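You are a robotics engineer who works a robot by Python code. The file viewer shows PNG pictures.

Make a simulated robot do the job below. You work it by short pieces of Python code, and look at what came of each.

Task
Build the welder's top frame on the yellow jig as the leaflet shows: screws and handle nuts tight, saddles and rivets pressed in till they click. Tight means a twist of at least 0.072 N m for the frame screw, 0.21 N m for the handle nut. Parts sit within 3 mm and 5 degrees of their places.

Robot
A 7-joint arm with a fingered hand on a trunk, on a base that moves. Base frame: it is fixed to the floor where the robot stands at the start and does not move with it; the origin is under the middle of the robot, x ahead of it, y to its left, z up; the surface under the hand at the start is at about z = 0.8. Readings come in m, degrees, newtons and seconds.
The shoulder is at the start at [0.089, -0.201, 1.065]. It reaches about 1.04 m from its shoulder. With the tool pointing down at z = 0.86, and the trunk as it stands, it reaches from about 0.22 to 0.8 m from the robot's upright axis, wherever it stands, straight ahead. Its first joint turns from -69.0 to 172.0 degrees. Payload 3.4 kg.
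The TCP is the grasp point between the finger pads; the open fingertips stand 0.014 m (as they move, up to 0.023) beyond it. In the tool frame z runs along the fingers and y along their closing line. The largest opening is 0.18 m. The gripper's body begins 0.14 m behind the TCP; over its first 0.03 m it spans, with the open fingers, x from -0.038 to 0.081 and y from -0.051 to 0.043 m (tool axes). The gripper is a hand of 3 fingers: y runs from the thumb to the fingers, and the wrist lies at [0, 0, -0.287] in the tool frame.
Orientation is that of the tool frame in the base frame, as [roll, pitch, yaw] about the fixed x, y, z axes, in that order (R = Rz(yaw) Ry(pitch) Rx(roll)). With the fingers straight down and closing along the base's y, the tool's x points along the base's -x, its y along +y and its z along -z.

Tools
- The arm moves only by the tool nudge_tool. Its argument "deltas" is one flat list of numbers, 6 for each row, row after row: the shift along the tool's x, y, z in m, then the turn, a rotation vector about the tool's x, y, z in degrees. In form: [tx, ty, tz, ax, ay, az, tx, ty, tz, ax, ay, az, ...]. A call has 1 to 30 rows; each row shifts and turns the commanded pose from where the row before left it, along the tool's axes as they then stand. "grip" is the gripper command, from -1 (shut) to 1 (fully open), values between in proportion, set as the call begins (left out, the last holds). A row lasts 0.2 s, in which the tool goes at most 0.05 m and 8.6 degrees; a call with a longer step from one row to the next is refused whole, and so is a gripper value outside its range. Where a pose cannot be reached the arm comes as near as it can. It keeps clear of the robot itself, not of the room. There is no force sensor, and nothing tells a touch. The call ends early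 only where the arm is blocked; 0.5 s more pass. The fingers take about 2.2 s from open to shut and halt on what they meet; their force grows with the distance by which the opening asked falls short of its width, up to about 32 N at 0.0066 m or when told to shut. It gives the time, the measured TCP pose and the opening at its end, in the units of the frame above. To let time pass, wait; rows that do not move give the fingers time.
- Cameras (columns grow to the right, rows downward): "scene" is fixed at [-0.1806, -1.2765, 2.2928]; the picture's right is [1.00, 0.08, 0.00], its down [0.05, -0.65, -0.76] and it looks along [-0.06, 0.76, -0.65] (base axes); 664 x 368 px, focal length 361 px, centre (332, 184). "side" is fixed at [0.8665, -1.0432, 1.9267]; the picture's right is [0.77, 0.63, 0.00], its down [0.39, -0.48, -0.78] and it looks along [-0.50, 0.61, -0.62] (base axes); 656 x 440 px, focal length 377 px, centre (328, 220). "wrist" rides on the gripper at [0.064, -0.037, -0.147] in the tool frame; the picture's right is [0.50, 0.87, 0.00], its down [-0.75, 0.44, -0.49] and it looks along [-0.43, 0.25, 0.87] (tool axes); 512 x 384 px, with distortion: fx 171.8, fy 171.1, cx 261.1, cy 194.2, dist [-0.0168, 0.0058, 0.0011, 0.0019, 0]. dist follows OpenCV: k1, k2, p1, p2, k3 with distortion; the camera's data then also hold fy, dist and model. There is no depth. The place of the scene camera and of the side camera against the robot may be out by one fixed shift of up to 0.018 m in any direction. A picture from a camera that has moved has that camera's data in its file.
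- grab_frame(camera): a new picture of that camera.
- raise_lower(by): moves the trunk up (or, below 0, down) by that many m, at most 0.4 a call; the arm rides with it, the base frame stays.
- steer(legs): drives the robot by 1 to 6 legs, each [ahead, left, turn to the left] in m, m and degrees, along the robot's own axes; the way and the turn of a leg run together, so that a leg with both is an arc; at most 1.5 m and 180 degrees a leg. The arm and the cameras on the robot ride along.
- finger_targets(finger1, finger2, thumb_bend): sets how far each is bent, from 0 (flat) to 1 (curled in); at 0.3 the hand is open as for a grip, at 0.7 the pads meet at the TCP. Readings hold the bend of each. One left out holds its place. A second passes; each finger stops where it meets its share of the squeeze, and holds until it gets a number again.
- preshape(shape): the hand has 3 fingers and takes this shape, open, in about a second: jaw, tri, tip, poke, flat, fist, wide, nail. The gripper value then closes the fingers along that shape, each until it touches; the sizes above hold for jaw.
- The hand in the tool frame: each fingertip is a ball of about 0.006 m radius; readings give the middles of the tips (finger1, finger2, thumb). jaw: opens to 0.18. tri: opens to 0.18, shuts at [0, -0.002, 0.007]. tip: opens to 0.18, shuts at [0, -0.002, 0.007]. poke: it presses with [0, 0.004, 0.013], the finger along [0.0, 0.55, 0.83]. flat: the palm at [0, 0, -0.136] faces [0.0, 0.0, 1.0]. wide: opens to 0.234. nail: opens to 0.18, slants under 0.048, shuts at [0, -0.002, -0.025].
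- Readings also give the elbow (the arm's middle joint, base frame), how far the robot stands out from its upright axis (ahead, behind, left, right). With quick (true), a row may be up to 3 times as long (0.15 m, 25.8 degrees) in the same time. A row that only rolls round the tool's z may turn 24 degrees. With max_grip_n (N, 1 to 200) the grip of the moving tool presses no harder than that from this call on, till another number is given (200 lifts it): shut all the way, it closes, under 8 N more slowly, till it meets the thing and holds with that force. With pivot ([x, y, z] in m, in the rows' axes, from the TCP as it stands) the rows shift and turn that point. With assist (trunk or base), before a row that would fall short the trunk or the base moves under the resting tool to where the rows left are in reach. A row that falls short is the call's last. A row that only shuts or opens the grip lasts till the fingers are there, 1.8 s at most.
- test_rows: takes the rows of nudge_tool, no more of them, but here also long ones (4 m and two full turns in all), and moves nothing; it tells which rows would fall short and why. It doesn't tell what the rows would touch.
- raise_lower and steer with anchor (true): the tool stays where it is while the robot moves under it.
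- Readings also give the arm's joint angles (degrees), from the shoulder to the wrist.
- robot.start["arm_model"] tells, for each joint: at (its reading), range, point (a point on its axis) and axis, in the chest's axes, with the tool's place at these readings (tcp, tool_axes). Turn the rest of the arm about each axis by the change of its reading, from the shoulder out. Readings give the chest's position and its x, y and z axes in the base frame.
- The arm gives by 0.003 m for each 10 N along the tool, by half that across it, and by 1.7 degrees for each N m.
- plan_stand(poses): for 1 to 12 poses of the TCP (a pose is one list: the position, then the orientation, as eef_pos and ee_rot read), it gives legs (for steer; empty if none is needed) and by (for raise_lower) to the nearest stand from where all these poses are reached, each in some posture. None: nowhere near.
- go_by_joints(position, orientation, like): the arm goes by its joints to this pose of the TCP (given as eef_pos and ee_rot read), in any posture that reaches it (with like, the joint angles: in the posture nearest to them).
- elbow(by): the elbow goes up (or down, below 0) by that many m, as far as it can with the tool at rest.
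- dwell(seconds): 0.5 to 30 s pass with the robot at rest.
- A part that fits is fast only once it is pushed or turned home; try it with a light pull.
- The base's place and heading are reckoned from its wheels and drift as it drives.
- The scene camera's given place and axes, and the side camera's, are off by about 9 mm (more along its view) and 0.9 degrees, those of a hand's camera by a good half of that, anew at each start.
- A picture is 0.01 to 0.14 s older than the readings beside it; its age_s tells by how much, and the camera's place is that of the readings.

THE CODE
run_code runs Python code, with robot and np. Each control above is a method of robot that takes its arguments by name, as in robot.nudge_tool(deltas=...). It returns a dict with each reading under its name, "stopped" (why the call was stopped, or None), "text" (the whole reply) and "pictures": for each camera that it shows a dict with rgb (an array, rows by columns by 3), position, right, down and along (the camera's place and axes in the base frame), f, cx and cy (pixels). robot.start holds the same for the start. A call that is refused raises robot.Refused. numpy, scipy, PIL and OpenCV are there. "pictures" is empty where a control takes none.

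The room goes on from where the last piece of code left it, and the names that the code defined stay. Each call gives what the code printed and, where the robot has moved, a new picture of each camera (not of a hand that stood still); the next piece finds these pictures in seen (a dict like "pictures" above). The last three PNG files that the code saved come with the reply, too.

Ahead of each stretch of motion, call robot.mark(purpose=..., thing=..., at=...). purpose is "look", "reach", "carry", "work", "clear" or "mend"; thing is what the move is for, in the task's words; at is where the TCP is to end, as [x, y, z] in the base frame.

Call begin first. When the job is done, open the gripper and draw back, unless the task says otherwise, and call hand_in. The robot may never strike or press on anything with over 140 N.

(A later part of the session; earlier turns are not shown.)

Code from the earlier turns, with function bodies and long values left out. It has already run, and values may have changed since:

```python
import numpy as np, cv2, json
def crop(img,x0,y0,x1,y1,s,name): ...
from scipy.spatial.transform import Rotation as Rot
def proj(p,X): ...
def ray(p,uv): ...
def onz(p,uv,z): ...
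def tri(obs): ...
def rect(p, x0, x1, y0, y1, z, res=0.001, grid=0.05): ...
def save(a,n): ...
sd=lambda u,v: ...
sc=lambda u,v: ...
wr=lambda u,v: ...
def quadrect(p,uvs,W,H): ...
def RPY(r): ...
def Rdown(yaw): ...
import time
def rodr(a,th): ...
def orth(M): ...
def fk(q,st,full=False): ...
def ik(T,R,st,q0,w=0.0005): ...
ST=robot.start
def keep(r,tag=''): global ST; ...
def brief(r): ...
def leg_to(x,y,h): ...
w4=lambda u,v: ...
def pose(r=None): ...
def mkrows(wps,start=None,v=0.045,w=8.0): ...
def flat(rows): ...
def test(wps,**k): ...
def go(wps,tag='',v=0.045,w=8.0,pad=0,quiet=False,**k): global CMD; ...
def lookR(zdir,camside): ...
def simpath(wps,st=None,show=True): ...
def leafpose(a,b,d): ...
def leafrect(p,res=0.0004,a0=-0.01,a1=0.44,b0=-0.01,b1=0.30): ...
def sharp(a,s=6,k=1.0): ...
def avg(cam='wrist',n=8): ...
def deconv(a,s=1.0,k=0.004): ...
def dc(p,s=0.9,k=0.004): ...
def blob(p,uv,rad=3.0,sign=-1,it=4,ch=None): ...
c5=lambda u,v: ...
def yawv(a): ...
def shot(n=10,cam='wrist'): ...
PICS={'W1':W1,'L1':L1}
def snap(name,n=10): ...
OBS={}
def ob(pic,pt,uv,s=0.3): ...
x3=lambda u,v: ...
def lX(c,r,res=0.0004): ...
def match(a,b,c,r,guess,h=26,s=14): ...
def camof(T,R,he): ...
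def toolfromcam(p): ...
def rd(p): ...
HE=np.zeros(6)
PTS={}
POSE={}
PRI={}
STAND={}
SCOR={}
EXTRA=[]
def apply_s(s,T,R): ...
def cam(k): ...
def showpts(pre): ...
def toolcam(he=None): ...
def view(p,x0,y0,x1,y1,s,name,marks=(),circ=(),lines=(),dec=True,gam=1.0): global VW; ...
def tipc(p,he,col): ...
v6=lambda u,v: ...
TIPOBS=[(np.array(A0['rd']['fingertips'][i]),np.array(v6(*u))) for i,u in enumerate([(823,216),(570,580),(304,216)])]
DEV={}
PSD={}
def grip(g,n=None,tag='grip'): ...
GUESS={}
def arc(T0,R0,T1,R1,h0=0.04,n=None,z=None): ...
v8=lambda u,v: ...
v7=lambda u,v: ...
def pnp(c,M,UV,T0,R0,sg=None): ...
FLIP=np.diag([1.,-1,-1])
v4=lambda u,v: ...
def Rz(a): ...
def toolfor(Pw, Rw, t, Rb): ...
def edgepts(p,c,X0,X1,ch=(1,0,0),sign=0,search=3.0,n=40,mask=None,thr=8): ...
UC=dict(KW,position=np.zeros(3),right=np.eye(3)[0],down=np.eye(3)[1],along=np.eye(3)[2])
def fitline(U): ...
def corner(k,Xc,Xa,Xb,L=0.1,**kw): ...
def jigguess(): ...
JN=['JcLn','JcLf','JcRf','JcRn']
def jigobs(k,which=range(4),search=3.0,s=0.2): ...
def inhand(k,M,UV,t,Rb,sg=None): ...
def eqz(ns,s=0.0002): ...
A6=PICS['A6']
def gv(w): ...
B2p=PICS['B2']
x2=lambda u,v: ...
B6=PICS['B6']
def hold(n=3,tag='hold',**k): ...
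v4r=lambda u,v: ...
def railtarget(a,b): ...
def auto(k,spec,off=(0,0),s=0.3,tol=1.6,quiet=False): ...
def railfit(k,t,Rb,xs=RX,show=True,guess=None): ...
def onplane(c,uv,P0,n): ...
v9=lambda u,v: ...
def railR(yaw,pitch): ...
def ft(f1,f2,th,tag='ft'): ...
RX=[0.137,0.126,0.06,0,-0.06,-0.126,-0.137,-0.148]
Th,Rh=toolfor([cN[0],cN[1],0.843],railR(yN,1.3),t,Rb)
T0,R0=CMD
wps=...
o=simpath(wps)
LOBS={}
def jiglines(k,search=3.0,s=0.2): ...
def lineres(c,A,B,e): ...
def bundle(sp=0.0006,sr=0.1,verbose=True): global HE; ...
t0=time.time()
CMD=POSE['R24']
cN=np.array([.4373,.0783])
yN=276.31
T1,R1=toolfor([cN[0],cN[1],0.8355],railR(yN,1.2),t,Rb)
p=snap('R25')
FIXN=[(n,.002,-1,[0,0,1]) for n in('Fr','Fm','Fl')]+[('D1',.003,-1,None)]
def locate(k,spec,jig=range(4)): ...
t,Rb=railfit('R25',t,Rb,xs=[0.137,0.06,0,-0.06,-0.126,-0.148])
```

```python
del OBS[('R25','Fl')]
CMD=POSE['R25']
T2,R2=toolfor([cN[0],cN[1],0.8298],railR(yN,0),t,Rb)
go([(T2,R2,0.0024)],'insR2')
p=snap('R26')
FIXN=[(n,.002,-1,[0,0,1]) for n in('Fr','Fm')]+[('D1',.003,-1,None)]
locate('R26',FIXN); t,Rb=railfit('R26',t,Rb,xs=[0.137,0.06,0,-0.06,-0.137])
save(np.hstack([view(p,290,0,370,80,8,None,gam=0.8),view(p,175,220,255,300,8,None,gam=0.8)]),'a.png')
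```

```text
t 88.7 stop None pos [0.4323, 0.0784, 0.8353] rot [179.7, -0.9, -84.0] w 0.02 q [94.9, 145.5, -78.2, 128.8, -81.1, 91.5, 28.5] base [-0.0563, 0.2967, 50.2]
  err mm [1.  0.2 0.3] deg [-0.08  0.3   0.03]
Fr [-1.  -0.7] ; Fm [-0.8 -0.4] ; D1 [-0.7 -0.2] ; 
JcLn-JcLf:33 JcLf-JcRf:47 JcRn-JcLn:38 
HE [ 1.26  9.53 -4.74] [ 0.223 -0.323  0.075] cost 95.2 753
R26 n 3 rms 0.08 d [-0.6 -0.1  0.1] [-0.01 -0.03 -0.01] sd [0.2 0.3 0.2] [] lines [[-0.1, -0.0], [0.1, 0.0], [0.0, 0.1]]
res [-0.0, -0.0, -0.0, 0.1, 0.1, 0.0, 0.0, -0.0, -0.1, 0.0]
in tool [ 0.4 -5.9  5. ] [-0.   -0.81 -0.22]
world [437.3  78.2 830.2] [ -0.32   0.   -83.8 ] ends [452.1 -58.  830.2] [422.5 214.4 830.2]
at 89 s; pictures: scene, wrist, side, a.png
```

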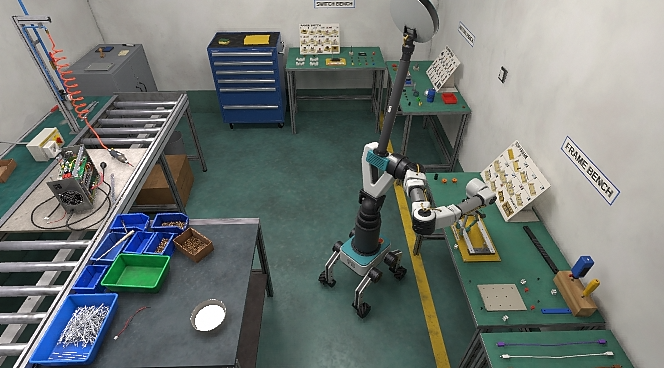

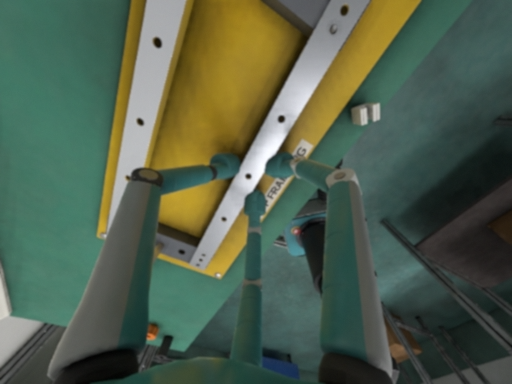

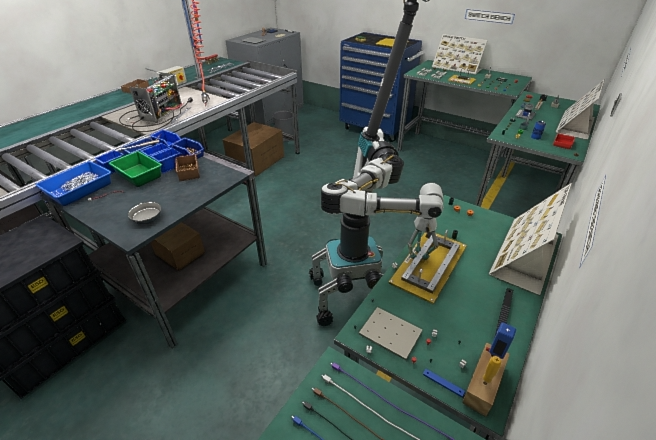

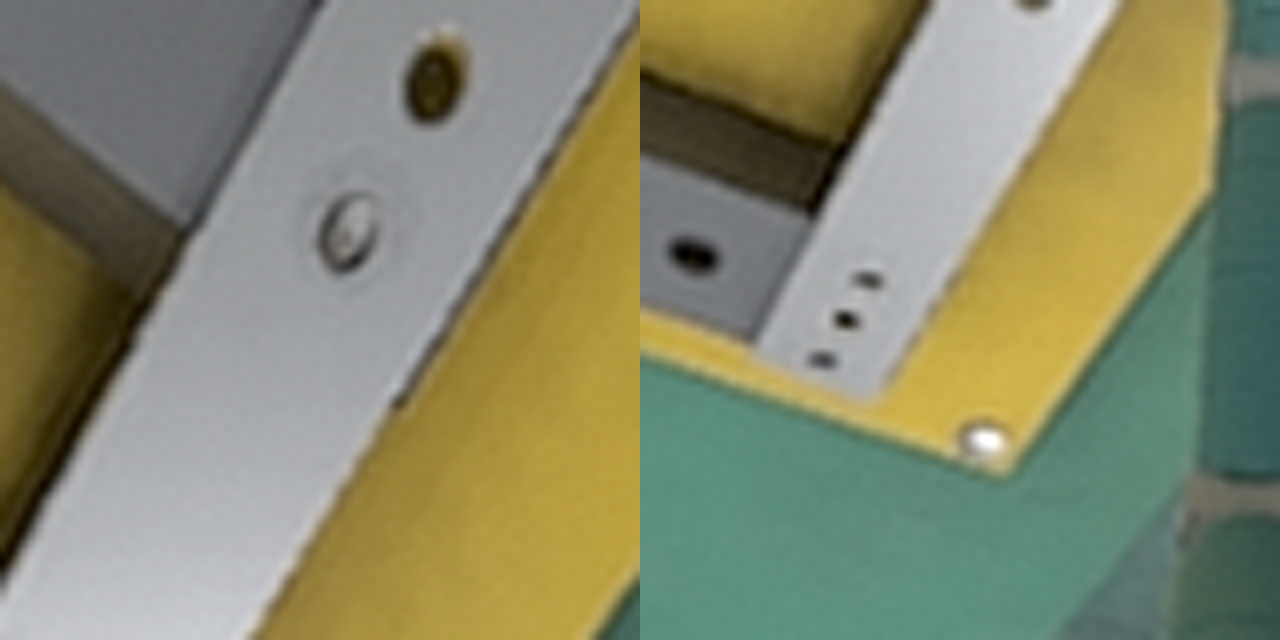

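```python
c=cam('R26'); Tn,Rn=POSE['R26']
for n,xx in [('NR',0.137),('Nr',0.06),('Nm',0),('Nl',-0.06),('NL',-0.137)]: GUESS[n]=Tn+Rn@(t+Rb[:,0]*xx)
auto('R26',[(n,.002,-1,[0,0,1]) for n in('NR','Nr','Nm','Nl','NL')])
for n in('NR','Nr','Nm','Nl','NL'): PRI[n]=(GUESS[n],np.array([.002,.002,.0003]))
T0,R0=CMD
robot.mark(purpose='clear',thing='second rail',at=(T0+[0,0,0.09]).tolist())
grip(gv(0.045))
go([(T0+[0,0,0.025],R0,0.025),(T0+[0.01,0,0.09],Rdown(276))],'upR2')
p=snap('R27'); view(p,0,0,512,384,2,'a.png',gam=0.9)
auto('R27',[(n,.002,-1,[0,0,1]) for n in('NR','Nr','Nm','Nl','NL','Fr','Fm')]+[('C2',.003,-1,None),('D1',.003,-1,None)]); print(jiglines('R27')); bundle(verbose=['R27']); showpts(('N','F'))
robot.mark(purpose='reach',thing='first frame screw',at=[0.40,-0.24,0.82])
r=keep(robot.steer(legs=[leg_to(-0.05,-0.015,42)]),'standB'); brief(r); CMD=pose()
CUR='B'
def snap(name,n=10):
    p=shot(n); PICS[name]=p; STAND[name]=CUR; return p
p=snap('S0',16); view(p,0,0,512,384,3,'b.png',gam=0.8)
```

```text
NR [0. 0.] ; Nr [ 0.  -0.1] ; Nm [-0.1 -0. ] ; Nl [-0.  0.] ; NL [ 0.1 -0. ] ; 
t 89.9 stop None pos [0.4324, 0.0781, 0.835] rot [179.8, -0.6, -84.0] w 0.0452 q [94.9, 145.5, -78.3, 128.8, -81.1, 91.4, 28.3] base [-0.0563, 0.2967, 50.2]
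  tips [[0.0247, 0.0144, 0.0059], [-0.0259, 0.0148, 0.0076], [-0.0006, -0.0297, 0.0082]] err [ 1.1 -0.1  0. ]
t 91.1 stop None pos [0.4409, 0.0769, 0.9245] rot [179.8, 0.2, -84.0] w 0.0457 q [90.6, 144.0, -63.5, 122.7, -70.9, 99.9, 27.1] base [-0.0563, 0.2967, 50.2]
  err mm [-0.4 -1.3 -0.5] deg [0.18 0.22 0.  ]
NR [ 0.3 -0. ] ; Nr [ 0.2 -0.4] ; Nm [ 0.2 -0.3] ; Nl [ 0.2 -0.4] ; NL [ 0.1 -0.4] ; Fr [ 0.5 -0.2] ; Fm [ 0.4 -0.3] ; D1 [ 0. -0.] ; 
JcLn-JcLf:57 JcLf-JcRf:39 JcRf-JcRn:18 JcRn-JcLn:36 
HE [ 1.24  9.51 -4.73] [ 0.223 -0.323  0.07 ] cost 97.2 787
R27 n 8 rms 0.10 d [ 0.1  0.4 -0. ] [ 0.04 -0.01  0.03] sd [0.3 0.3 0.2] [] lines [[0.0, -0.1], [-0.0, 0.0], [-0.0, -0.1], [0.0, 0.1]]
N0 [469.8 506.5 819.7]
N1 [406.3 497.8 820.6]
Fr [546.7  30.4 830.2]
Fm [540.3  90.  830.1]
Fl [533.9 149.6 830.1]
NR [452.1 -57.8 830.2]
Nr [443.9  18.5 830.2]
Nm [437.4  78.2 830.2]
Nl [430.9 137.8 830.2]
NL [422.6 214.2 830.2]
t 93.8 stop None pos [0.4101, -0.312, 0.9242] rot [179.7, 0.1, -92.3] w 0.0457 q [90.6, 144.0, -63.5, 122.7, -70.9, 99.9, 27.1] base [-0.047, -0.0227, 42.2]
at 94 s; pictures: scene, wrist, side, a.png, b.png
```

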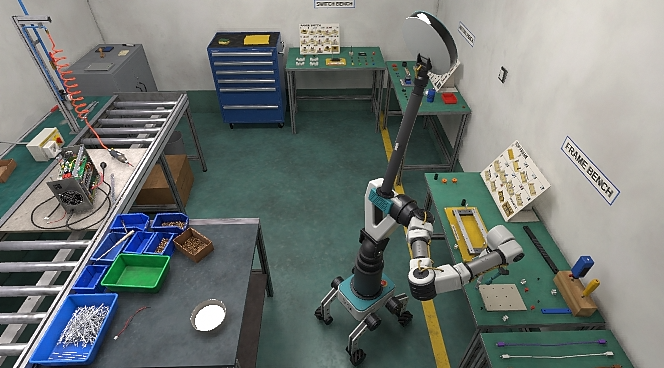

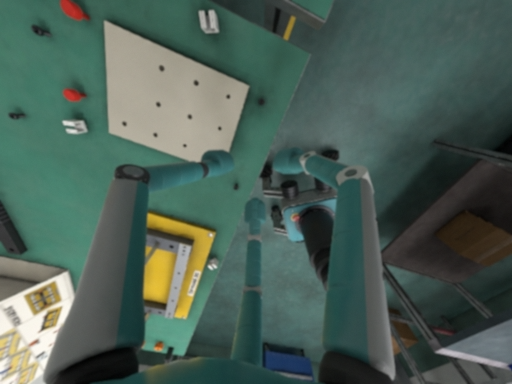

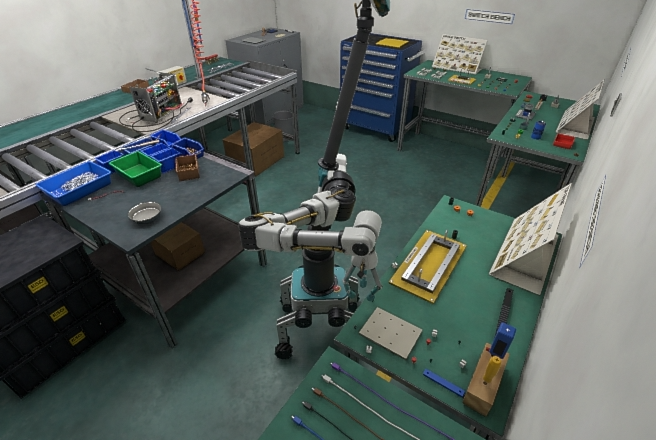

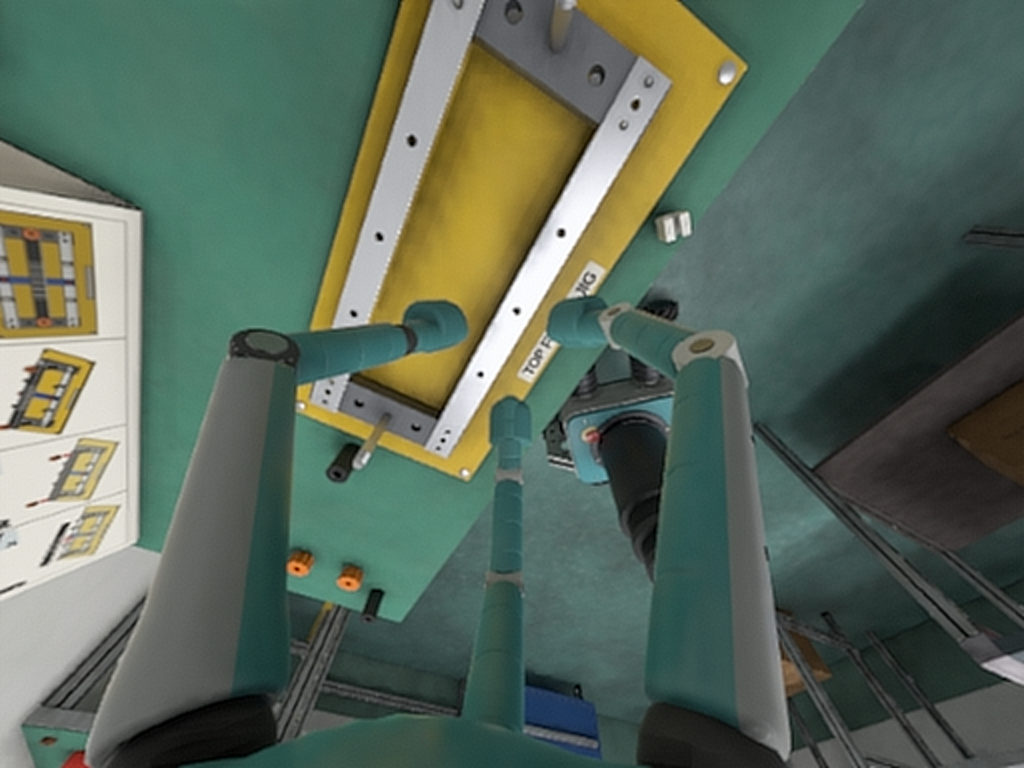

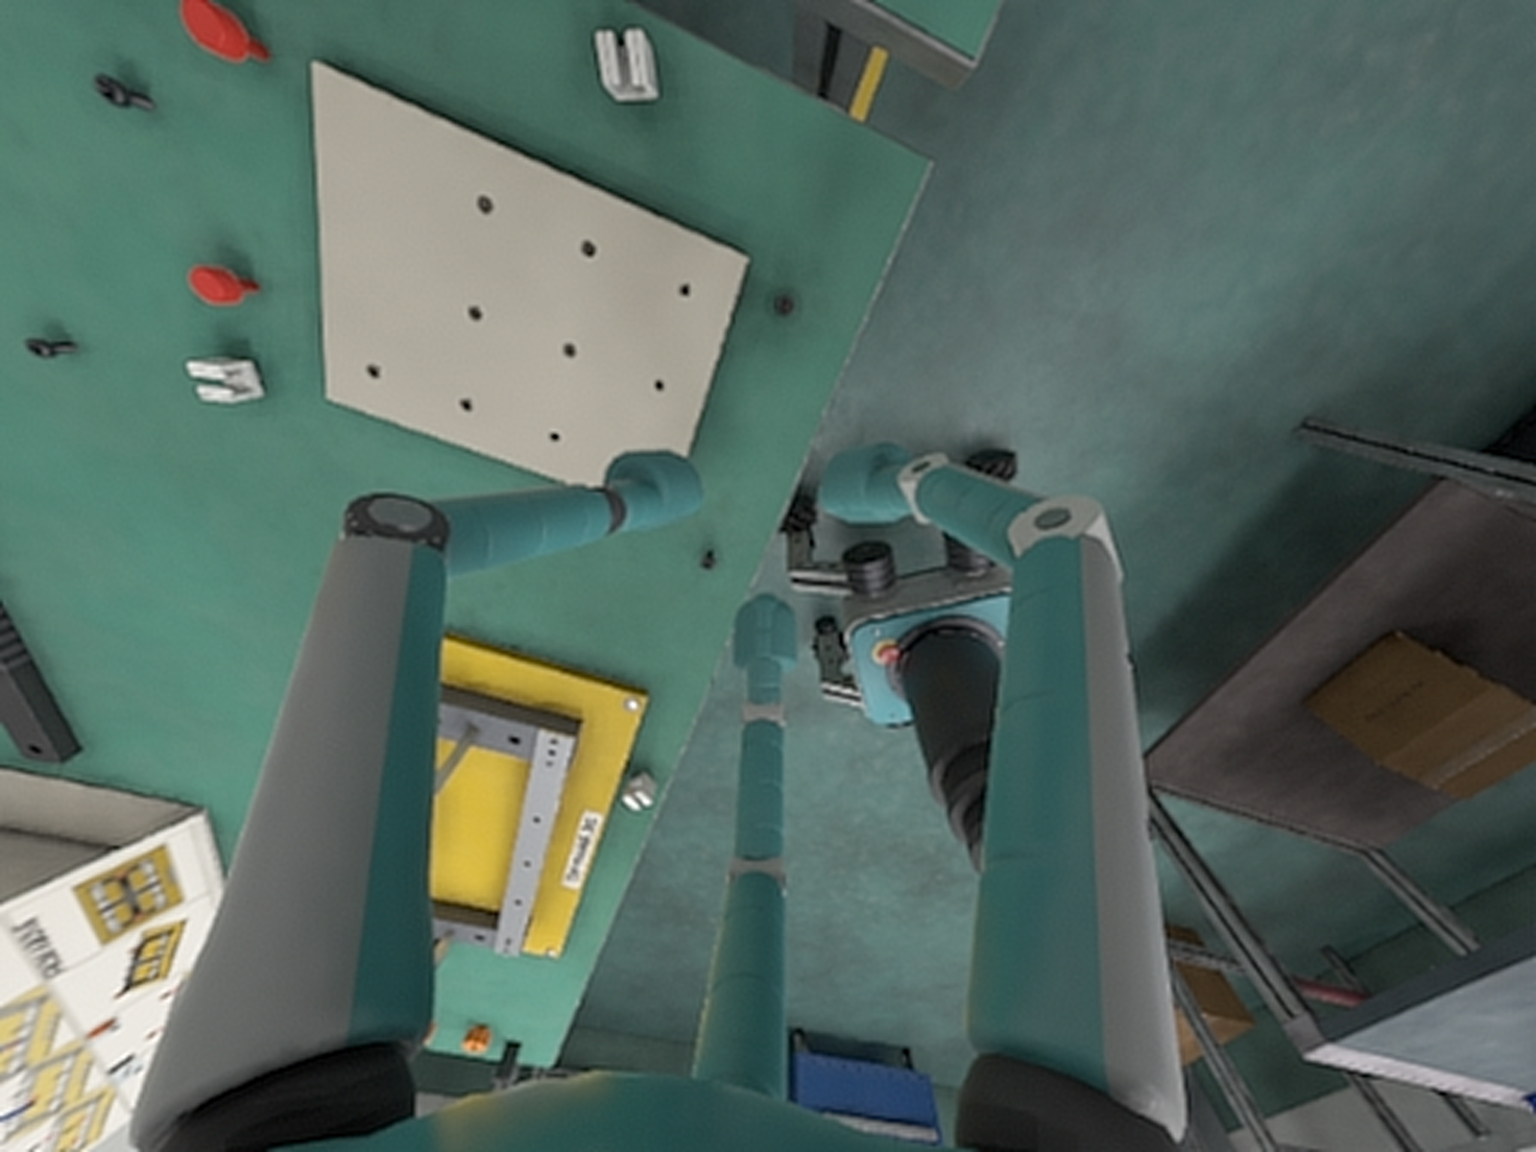

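```python
P_=PICS['S0']
for i,u in enumerate([(485,204),(588,249),(685,290),(475,313),(569,350),(659,385),(374,371),(466,404),(555,436)]): ob('S0','h%d'%i,blob(P_,x3(*u),3.8 if i<2 else 3.2))
for i,u in {6:(274,338),7:(290,241),8:(308,125),3:(167,166),4:(173,33),0:(19,74)}.items(): ob('A6','h%d'%i,blob(A6,x3(*u),3.6 if i>5 else 5.2))
for i,u in {9:(1335,792),8:(1393,753),7:(1457,709),5:(1377,809),4:(1437,771),3:(1502,730),2:(1417,825),1:(1478,789)}.items(): ob('B6','h%d'%i,blob(B6,x3(*u),2.6))
for n,u in {'NR':(552,751),'Nr':(537,820),'Nm':(528,863),'Nl':(519,902)}.items(): ob('S0',n,blob(P_,x3(*u),1.8 if n=='NR' else 2.2,ch=[0,0,1]))
ob('S0','H0',blob(P_,x3(34,749),4.0),0.5); ob('S0','JcRn',x3(649,692),0.5)
eqz(['h%d'%i for i in range(9)])
for n,L in {'s0':[('S0',(708,565)),('B2',(1256,941)),('B6',(1243,824))],'s1':[('S0',(784,304)),('B2',(1387,987)),('B6',(1379,864))],'s2':[('S0',(37,347)),('A3',(162,626)),('A4',(156,726))],'s3':[('S0',(108,86)),('A6',(72,417))]}.items():
    for k,u in L: ob(k,n,x3(*u),0.7)
bundle(verbose=['S0','A6','B6']); print(jiglines('S0')); bundle(verbose=['S0']); showpts(('h','s','H'))
save(np.vstack([np.hstack([view(P_,25,15,65,45,14,None,gam=0.7),view(P_,0,100,40,130,14,None,gam=0.7)]),np.hstack([view(P_,241,86,281,116,14,None,gam=0.7),view(P_,216,171,256,201,14,None,gam=0.7)]),np.hstack([view(P_,57,0,97,30,14,None),view(P_,55,80,95,110,14,None)])]),'a.png')
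```

```text
HE [ 1.27  9.48 -4.72] [ 0.214 -0.32   0.072] cost 106.8 834 ('B', [0.7, 8.1, 0.6], [-0.0, 0.01, 0.05])
A6 n 32 rms 0.18 d [ 0.   0.1 -0.4] [ 0.08 -0.06 -0.02] sd [0.3 0.3 0.2] [('C1', [0.8, -0.5]), ('s3', [-0.3, 0.7])] lines [[-0.1, 0.1], [0.0, 0.0], [0.0, 0.0], [-0.1, -0.0]]
B6 n 37 rms 0.12 d [ 0.6 -0.  -0.2] [ 0.06 -0.   -0.04] sd [0.3 0.3 0.2] [('Cstud', [-0.7, -0.2])] lines [[-0.1, -0.0], [-0.0, -0.1], [0.0, 0.1], [-0.2, -0.0]]
S0 n 19 rms 0.34 d [0.  0.  0.2] [0.03 0.03 0.  ] sd [0.6 0.6 0.5] [('JcRn', [-0.8, 1.8])] lines []
JcRf-JcRn:45 JcRn-JcLn:45 
HE [ 1.28  9.48 -4.69] [ 0.212 -0.32   0.072] cost 107.6 838 ('B', [0.8, 8.5, 0.5], [-0.0, 0.01, 0.06])
S0 n 19 rms 0.32 d [0.  0.  0.2] [0.04 0.03 0.  ] sd [0.6 0.6 0.5] [('JcRn', [-0.7, 1.7])] lines [[-0.1, -0.1], [-0.2, 0.1]]
H0 [789.5 134.6 813.5]
h0 [ 565.2 -342.5  810.3]
h1 [ 521.5 -347.   810.2]
h2 [ 478.  -351.6  810.2]
h3 [ 560.7 -298.9  810.3]
h4 [ 517.3 -303.3  810.3]
h5 [ 473.5 -307.9  810.3]
h6 [ 599.9 -250.8  810.3]
h7 [ 556.2 -255.4  810.4]
h8 [ 512.7 -259.9  810.4]
s0 [ 413.8 -230.   814.3]
s1 [ 435.6 -367.1  813. ]
s2 [ 738.6 -191.4  814.2]
s3 [ 697.6 -314.1  813.4]
at 94 s; pictures: a.png
```

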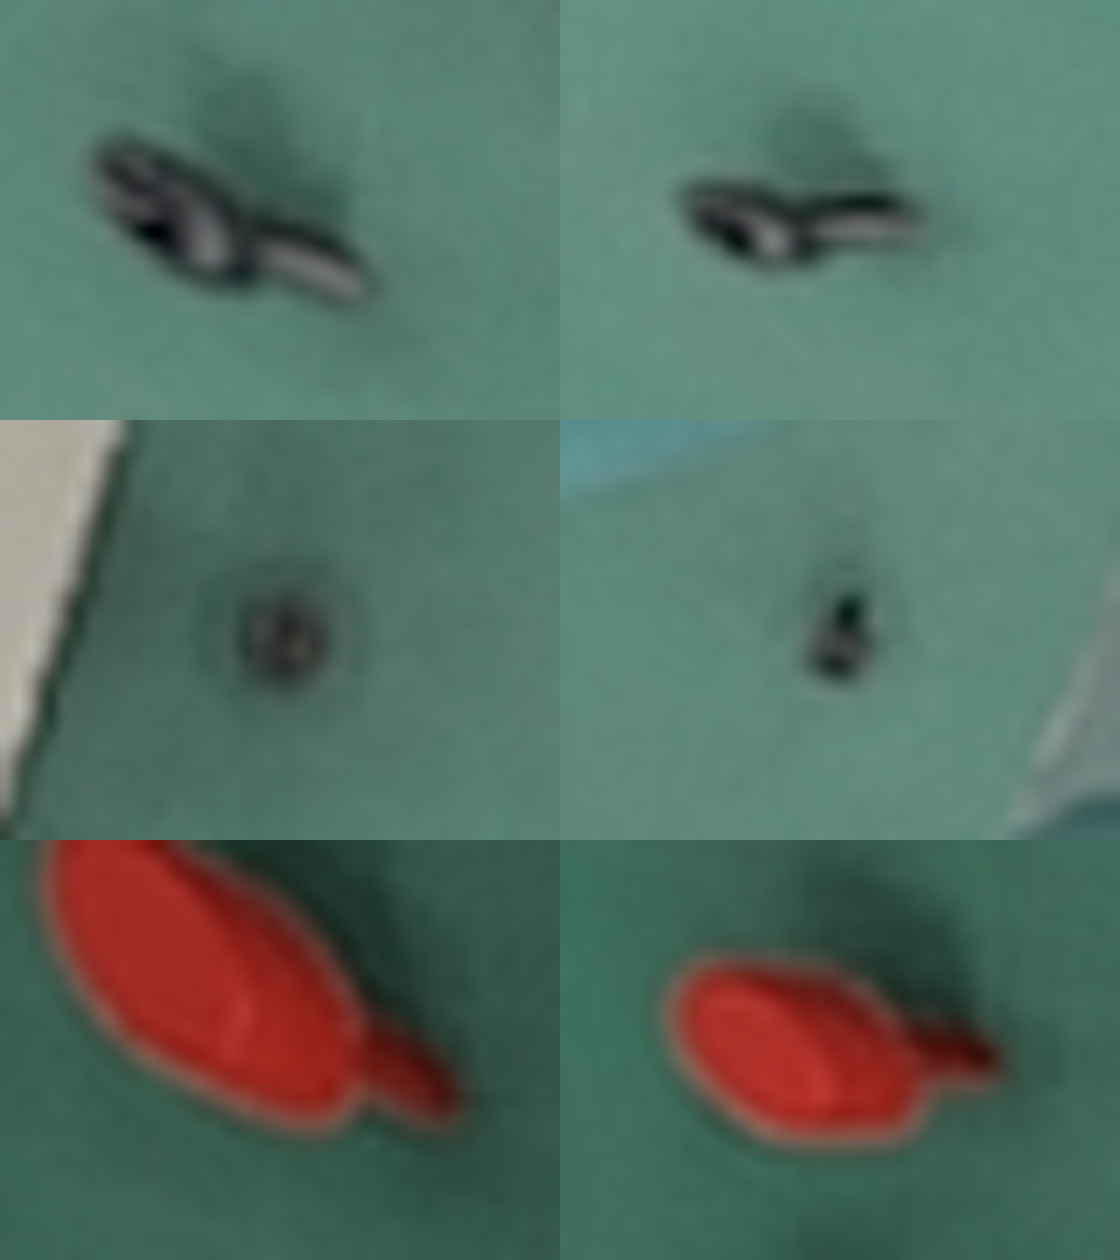

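```python
def mpose(r=None):
    T,R=pose(r)
    return apply_s(SCOR[CUR],T,R) if CUR in SCOR else (T,R)
im=B2p['f32']; g=im[...,2]-im[...,0]*0.6
S=8; sub=cv2.resize(g[135:250,150:340],None,fx=S,fy=S,interpolation=cv2.INTER_CUBIC)
thr=(np.median(g[160:166,218:228])+np.median(g[175:185,245:260]))/2
cs,_=cv2.findContours((sub>thr).astype(np.uint8),cv2.RETR_LIST,cv2.CHAIN_APPROX_NONE)
C_=np.vstack([c_[:,0] for c_ in cs if len(c_)>100]); C_=(C_+.5)/S-.5+[150,135]
tc=toolcam(); tips=np.array(B2p['rd']['fingertips'])
import matplotlib; matplotlib.use('Agg'); import matplotlib.pyplot as plt
fig,ax=plt.subplots(1,3,figsize=(15,7))
for j,(i,ang,box) in enumerate([(2,-90,(203,240,140,185)),(0,30,(268,300,140,180)),(1,150,(240,270,190,224))]):
    er=yawv(ang); K=C_[(C_[:,0]>box[0])&(C_[:,0]<box[1])&(C_[:,1]>box[2])&(C_[:,1]<box[3])]
    Dd=np.array([ray(tc,u) for u in K[::2]])
    rr=np.arange(10,62,.5); zz=np.arange(-30,20,.5); RRr,ZZ=np.meshgrid(rr,zz); X=(RRr[...,None]*er+ZZ[...,None]*np.array([0,0,1]))/1e3-tc['position']
    dist=np.linalg.norm(np.cross(X[:,:,None],Dd[None,None]),axis=-1).min(-1)*1e3
    uv=proj(tc,X+tc['position']).astype(np.float32); ins=cv2.remap(g,uv[...,0],uv[...,1],cv2.INTER_LINEAR)>thr
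    cs_=ax[j].contour(rr,zz,dist*ins,levels=[0.3,3,5,6,7,8,9,10,11]); ax[j].clabel(cs_); ax[j].invert_yaxis(); ax[j].set_aspect(1); ax[j].plot(tips[i][:2]@er[:2]*1e3,tips[i][2]*1e3,'r+'); ax[j].grid()
plt.tight_layout(); plt.savefig('a.png',dpi=80)
view(B2p,170,135,330,250,8,'b.png',circ=tipc(B2p,HE,(255,0,0)),gam=0.8)
```

```text
Traceback (most recent call last):
  File "code69", line 11, in <module>
    import matplotlib; matplotlib.use('Agg'); import matplotlib.pyplot as plt
    ^^^^^^^^^^^^^^^^^
ModuleNotFoundError: No module named 'matplotlib'
at 94 s; pictures: none, as the robot has not moved
```

```python
outs=[]
for j,(i,ang,box) in enumerate([(2,-90,(190,240,140,195)),(0,30,(268,310,140,185))]):
    er=yawv(ang); K=C_[(C_[:,0]>box[0])&(C_[:,0]<box[1])&(C_[:,1]>box[2])&(C_[:,1]<box[3])]
    Dd=np.array([ray(tc,u) for u in K[::2]])
    rr=np.arange(12,62,.25); zz=np.arange(-35,20,.25); RRr,ZZ=np.meshgrid(rr,zz); X=(RRr[...,None]*er+ZZ[...,None]*np.array([0,0,1]))/1e3-tc['position']
    dist=np.sqrt(np.clip((X**2).sum(-1)[...,None]-(X@Dd.T)**2,0,None)).min(-1)*1e3
    uv=proj(tc,X+tc['position']).astype(np.float32); ins=cv2.remap(g,uv[...,0],uv[...,1],cv2.INTER_LINEAR)>thr
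    a=cv2.applyColorMap((np.floor(dist*ins)*20).astype(np.uint8),cv2.COLORMAP_JET)[...,::-1]; a=cv2.resize(a,None,fx=3,fy=3,interpolation=cv2.INTER_NEAREST).copy()
    tp_=(int((tips[i][:2]@er[:2]*1e3-12)*12),int((tips[i][2]*1e3+35)*12)); cv2.circle(a,tp_,72,(255,255,255),1); cv2.circle(a,tp_,2,(255,255,255),-1)
    for z in range(-30,20,10): cv2.putText(a,str(z),(0,(z+35)*12+4),0,0.5,(255,255,255),1)
    for r_ in range(20,62,10): cv2.putText(a,str(r_),((r_-12)*12-8,12),0,0.5,(255,255,255),1)
    outs.append(a); print(dist[ins].max())
save(np.hstack(outs),'a.png')
view(B2p,170,135,330,250,8,'b.png',circ=tipc(B2p,HE,(255,0,0)),gam=0.8)
```

```text
16.96887619725037
13.14104560882763
at 94 s; pictures: a.png, b.png
```

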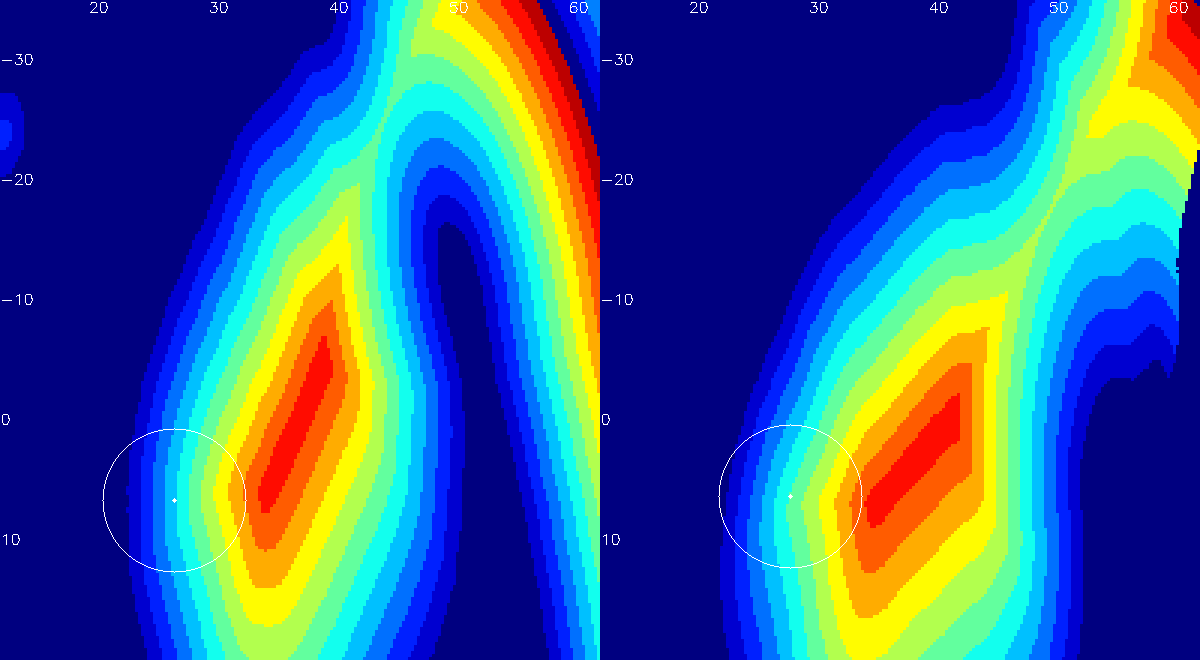

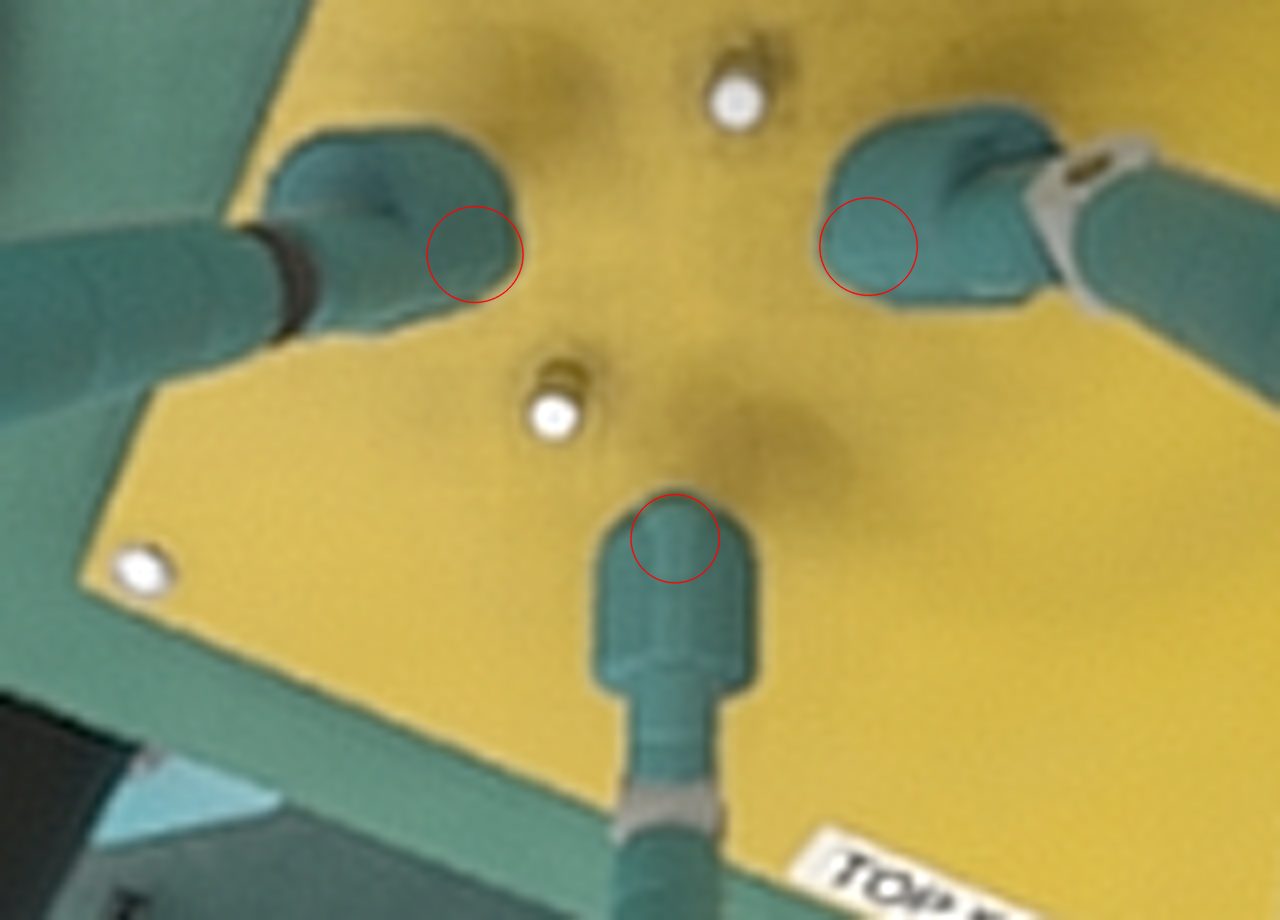

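```python
def go(wps,tag='',v=0.045,w=8.0,pad=0,quiet=False,**k):
    global CMD
    rows,end=mkrows(wps,v=v,w=w); rows+= [np.zeros(6)]*pad
    while rows:
        r=keep(robot.nudge_tool(deltas=flat(rows[:30]),**k),tag); rows=rows[30:]; k.pop('grip',None)
        if r['stopped']: 
            print('STOPPED',r['stopped']); CMD=mpose(); brief(r); return r
    CMD=end; T,R=mpose()
    if not quiet:
        print('t',r['time'],'pos',np.round(T*1e3,1),'w',r['gripper_width'],'q',np.round(r['joint angles']).astype(int),'err',np.round((T-CMD[0])*1000,1),np.round(np.degrees(Rot.from_matrix(R@CMD[1].T).as_rotvec()),2))
    return r
def tips(): return np.round(np.array(ST['fingertips'])*1e3,1).tolist()
def hold(n=3,tag='hold',**k):
    r=keep(robot.nudge_tool(deltas=[0]*(6*n),**k),tag); print('t',r['time'],'w',r['gripper_width'],'tips',tips(),'err',np.round((mpose()[0]-CMD[0])*1e3,1)); return r
def ft(f1,f2,th,tag='ft'):
    r=keep(robot.finger_targets(finger1=f1,finger2=f2,thumb_bend=th),tag); print('t',r['time'],r['stopped'],'w',r['gripper_width'],'bend',r['bend'],'tips',tips(),'err',np.round((mpose()[0]-CMD[0])*1e3,1)); return r
def mark(purpose,thing,at): robot.mark(purpose=purpose,thing=thing,at=[round(float(x),4) for x in at])
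del OBS[('S0','JcRn')]
CMD=POSE['S0']
RS=Rdown(336); s=PTS['s0']; TS=np.array([s[0],s[1],0.8195])
wps=[(TS+[0,-0.01,0.05],Rdown(325)),(TS+[0,0,0.017],RS,0.02)]; simpath(wps)
mark('reach','first frame screw',TS)
go(wps,'preS0',grip=gv(0.03))
p=snap('S1',16); view(p,0,0,512,384,2,'a.png',gam=0.9); view(p,215,135,295,215,12,'b.png',gam=0.7,circ=tipc(p,HE,(255,0,0)))
```

```text
[ 91 142 -64 123 -72  99  24] 0.0
[ 92 140 -66 125 -73  99  16] 0.0
[ 94 138 -67 127 -74  99   7] 0.0
[ 95 136 -68 129 -75  98  -1] 0.0
[ 96 134 -70 130 -77  98 -10] 0.0
[ 97 133 -74 132 -79  95 -19] 0.0
[ 97 132 -77 133 -81  94 -23] 0.0
t 96.3 pos [ 413.5 -229.8  837.4] w 0.0296 q [ 98 134 -76 133 -81  95 -24] err [-0.3  0.2  0.9] [-0.14  0.18  0.36]
at 96 s; pictures: scene, wrist, side, a.png, b.png
```

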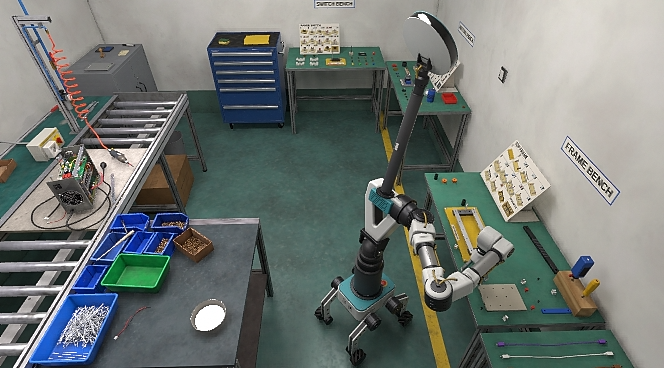

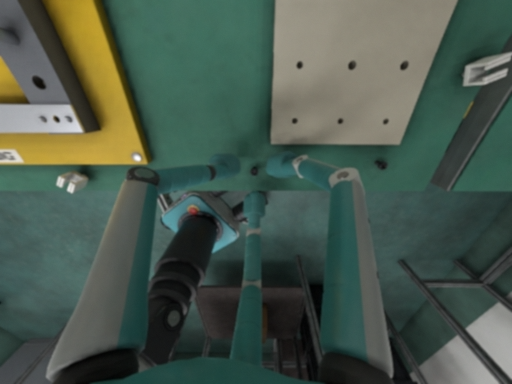

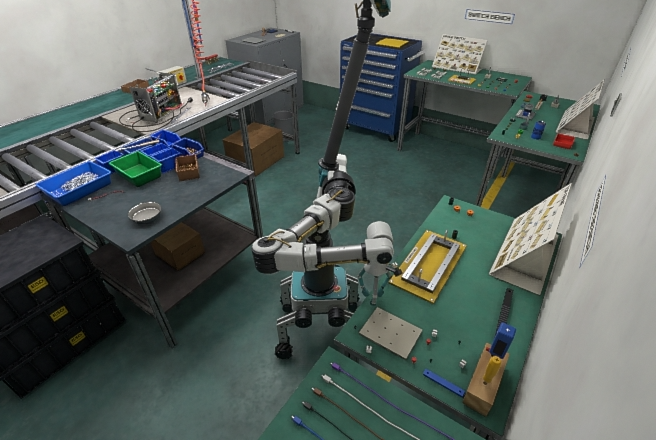

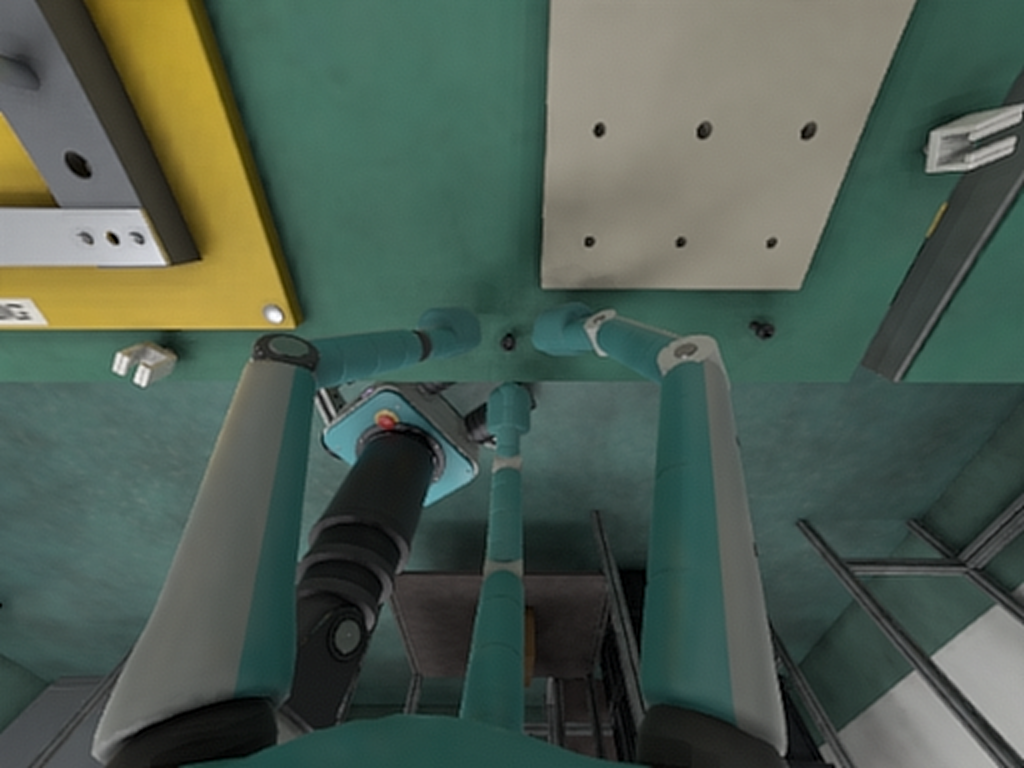

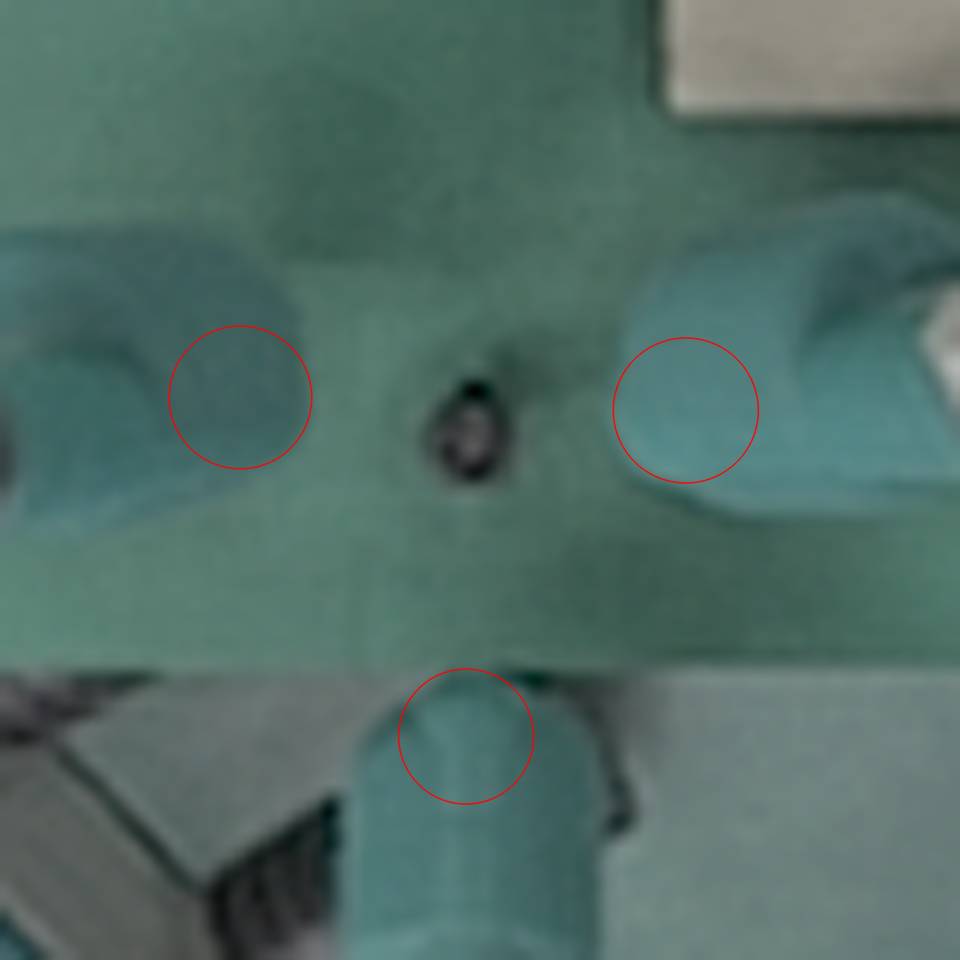

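```python
P_=PICS['S1']
GUESS['h9']=onz(cam('B6'),OBS[('B6','h9')][0],0.8103)
PLATE=[('h%d'%i,.0018,-1,None) for i in range(10)]
locate('S1',PLATE+[('NR',.002,-1,[0,0,1])])
def ring(P0,ax,r,n=24):
    ax=ax/np.linalg.norm(ax); a=np.cross(ax,[0.3,0.9,0.1]); a/=np.linalg.norm(a); b=np.cross(ax,a); th=np.linspace(0,2*np.pi,n,endpoint=False)
    return P0+r*(np.cos(th)[:,None]*a+np.sin(th)[:,None]*b)
def sil(c,parts,x0,y0,W,H,S=10,psf=0.95):
    m=np.zeros((H*S,W*S),np.uint8)
    for P in parts:
        uv=(proj(c,P)-[x0,y0]+.5)*S-.5; h=cv2.convexHull((uv*16).astype(np.int32)); cv2.fillConvexPoly(m,h,255,cv2.LINE_AA,4)
    m=cv2.GaussianBlur(m.astype(np.float32)/255,(0,0),psf*S)
    return m.reshape(H,S,W,S).mean((1,3))
def pinparts(top,ax,D,Hh,d,L):  # top: centre of the head's top; ax: unit vector down the shank
    return [np.vstack([ring(top,ax,D/2),ring(top+ax*Hh,ax,D/2)]),np.vstack([ring(top+ax*Hh,ax,d/2),ring(top+ax*(Hh+L),ax,d/2)])]
def silres(k,c,parts,ctr,ch,half):
    u=proj(c,ctr); x0,y0=int(max(0,u[0]-half)),int(max(0,u[1]-half)); x1,y1=int(min(512,u[0]+half+1)),int(min(384,u[1]+half+1))
    g=PICS[k].get('f32',PICS[k]['rgb']).astype(np.float32)[y0:y1,x0:x1]@np.array(ch,np.float32); m=sil(c,parts,x0,y0,x1-x0,y1-y0)
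    Y,X=np.mgrid[0:y1-y0,0:x1-x0]; A=np.stack([m,1-m,(1-m)*X/10,(1-m)*Y/10],-1).reshape(-1,4)
    co=np.linalg.lstsq(A,g.ravel(),rcond=None)[0]; return A@co-g.ravel()
DOWN=np.array([0,0,-1.])
views={'s0':[('S1',8),('S0',7),('B2',9)],'s1':[('S1',10),('S0',7),('B2',9)],'s2':[('S0',12),('A3',11),('A4',11)],'s3':[('S0',14),('A6',12)]}
SN=list(views); C0_={n:PTS[n]-[0,0,0.005] for n in SN}; CAM={k:cam(k) for v in views.values() for k,_ in v}
def f(x):
    x=x/1e3; out=[]
    for i,n in enumerate(SN):
        parts=pinparts(np.array([x[5+2*i],x[6+2*i],x[4]]),DOWN,*x[:4])
        for k,h in views[n]: out.append(silres(k,CAM[k],parts,C0_[n],(-1,1,0),h))
    return np.concatenate(out)
def gn(f,x,h=0.1,it=12,lam=1e-3):
    x=np.array(x,float)
    for i in range(it):
        r=f(x); J=np.array([(f(x+h*e)-f(x-h*e))/2/h for e in np.eye(len(x))]).T; dx=-np.linalg.solve(J.T@J+lam*np.eye(len(x)),J.T@r); x+=np.clip(dx,-1,1)
        if np.abs(dx).max()<0.02: break
    return x,np.sqrt((r**2).mean())
x,e=gn(f,np.r_[7.8,3,3.6,10,814,np.concatenate([PTS[n][:2]*1e3 for n in SN])]); print(np.round(x,2),e)
```

```text
h1 [ 0.3 -1.2] ; h2 [ 0.3 -1.1] ; h4 [-0.1 -0.7] ; h5 [ 0.2 -1. ] ; h8 [-0.2 -1.1] ; h9 [ 0.3 -1.1] ; NR [-1.  -0.4] ; 
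JcRf-JcRn:47 JcRn-JcLn:26 
HE [ 1.25  9.48 -4.74] [ 0.213 -0.322  0.071] cost 104.8 853 ('B', [0.5, 8.0, 0.3], [0.01, 0.02, 0.06])
S1 n 7 rms 0.08 d [-0.3 -0.1 -0.2] [ 0.01  0.03 -0.03] sd [0.5 0.5 0.4] [] lines [[0.1, 0.1], [-0.1, 0.1]]
[   8.73    3.56    6.16    9.29  814.32  414.18 -230.84  435.96 -367.04
  738.71 -191.41  697.57 -313.24] 4.368677786964207
at 96 s; pictures: none, as the robot has not moved
```

```python
SCR={n:np.array([x[5+2*i],x[6+2*i],x[4]])/1e3 for i,n in enumerate(SN)}
CMD=POSE['S1']; TS=np.r_[SCR['s0'][:2],0.8195]
go([(TS,RS,0.009)],'downS0',grip=gv(0.018)); print(tips())
p=snap('S2',16); locate('S2',PLATE+[('NR',.002,-1,[0,0,1])])
def pinlines(c,top,ax,D=.0076,Hh=.003,d=.0038,L=.0105,col=(255,255,0)):
    cl=lambda R_:proj(c,np.vstack([R_,R_[:1]]))
    return [(cl(ring(top,ax,D/2)),col),(cl(ring(top+ax*(Hh+L),ax,d/2)),(255,128,0))]
T,R=POSE['S2']; print('screw in tool',np.round(R.T@(SCR['s0']-T)*1e3,1))
view(p,225,150,285,210,15,'b.png',gam=0.7,circ=tipc(p,HE,(255,0,0)),lines=pinlines(cam('S2'),SCR['s0'],DOWN))
```

```text
t 97.2 pos [ 415.3 -230.1  819.6] w 0.0174 q [ 98 135 -80 134 -83  92 -24] err [1.1 0.8 0.1] [ 0.29 -0.33 -0.24]
[[8.9, 4.9, 4.5], [-8.7, 4.9, 4.8], [0.6, -11.3, 5.5]]
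h1 [ 1.1 -1.4] ; h2 [ 0.5 -0.7] ; h4 [ 0.5 -1.2] ; h5 [ 0.4 -0.9] ; h8 [-0.  -1.4] ; h9 [-0.3 -0.9] ; NR [-2.3 -1.1] X; 
JcRf-JcRn:46 JcRn-JcLn:26 
HE [ 1.24  9.48 -4.74] [ 0.213 -0.323  0.071] cost 106.8 869 ('B', [0.1, 7.9, 0.1], [0.01, 0.01, 0.09])
S2 n 6 rms 0.06 d [-0.5 -0.3 -0.5] [-0.01  0.01  0.03] sd [0.4 0.4 0.4] [] lines [[-0.0, 0.1], [0.1, -0.0]]
screw in tool [0.1 0.6 4.5]
at 98 s; pictures: scene, wrist, side, b.png
```

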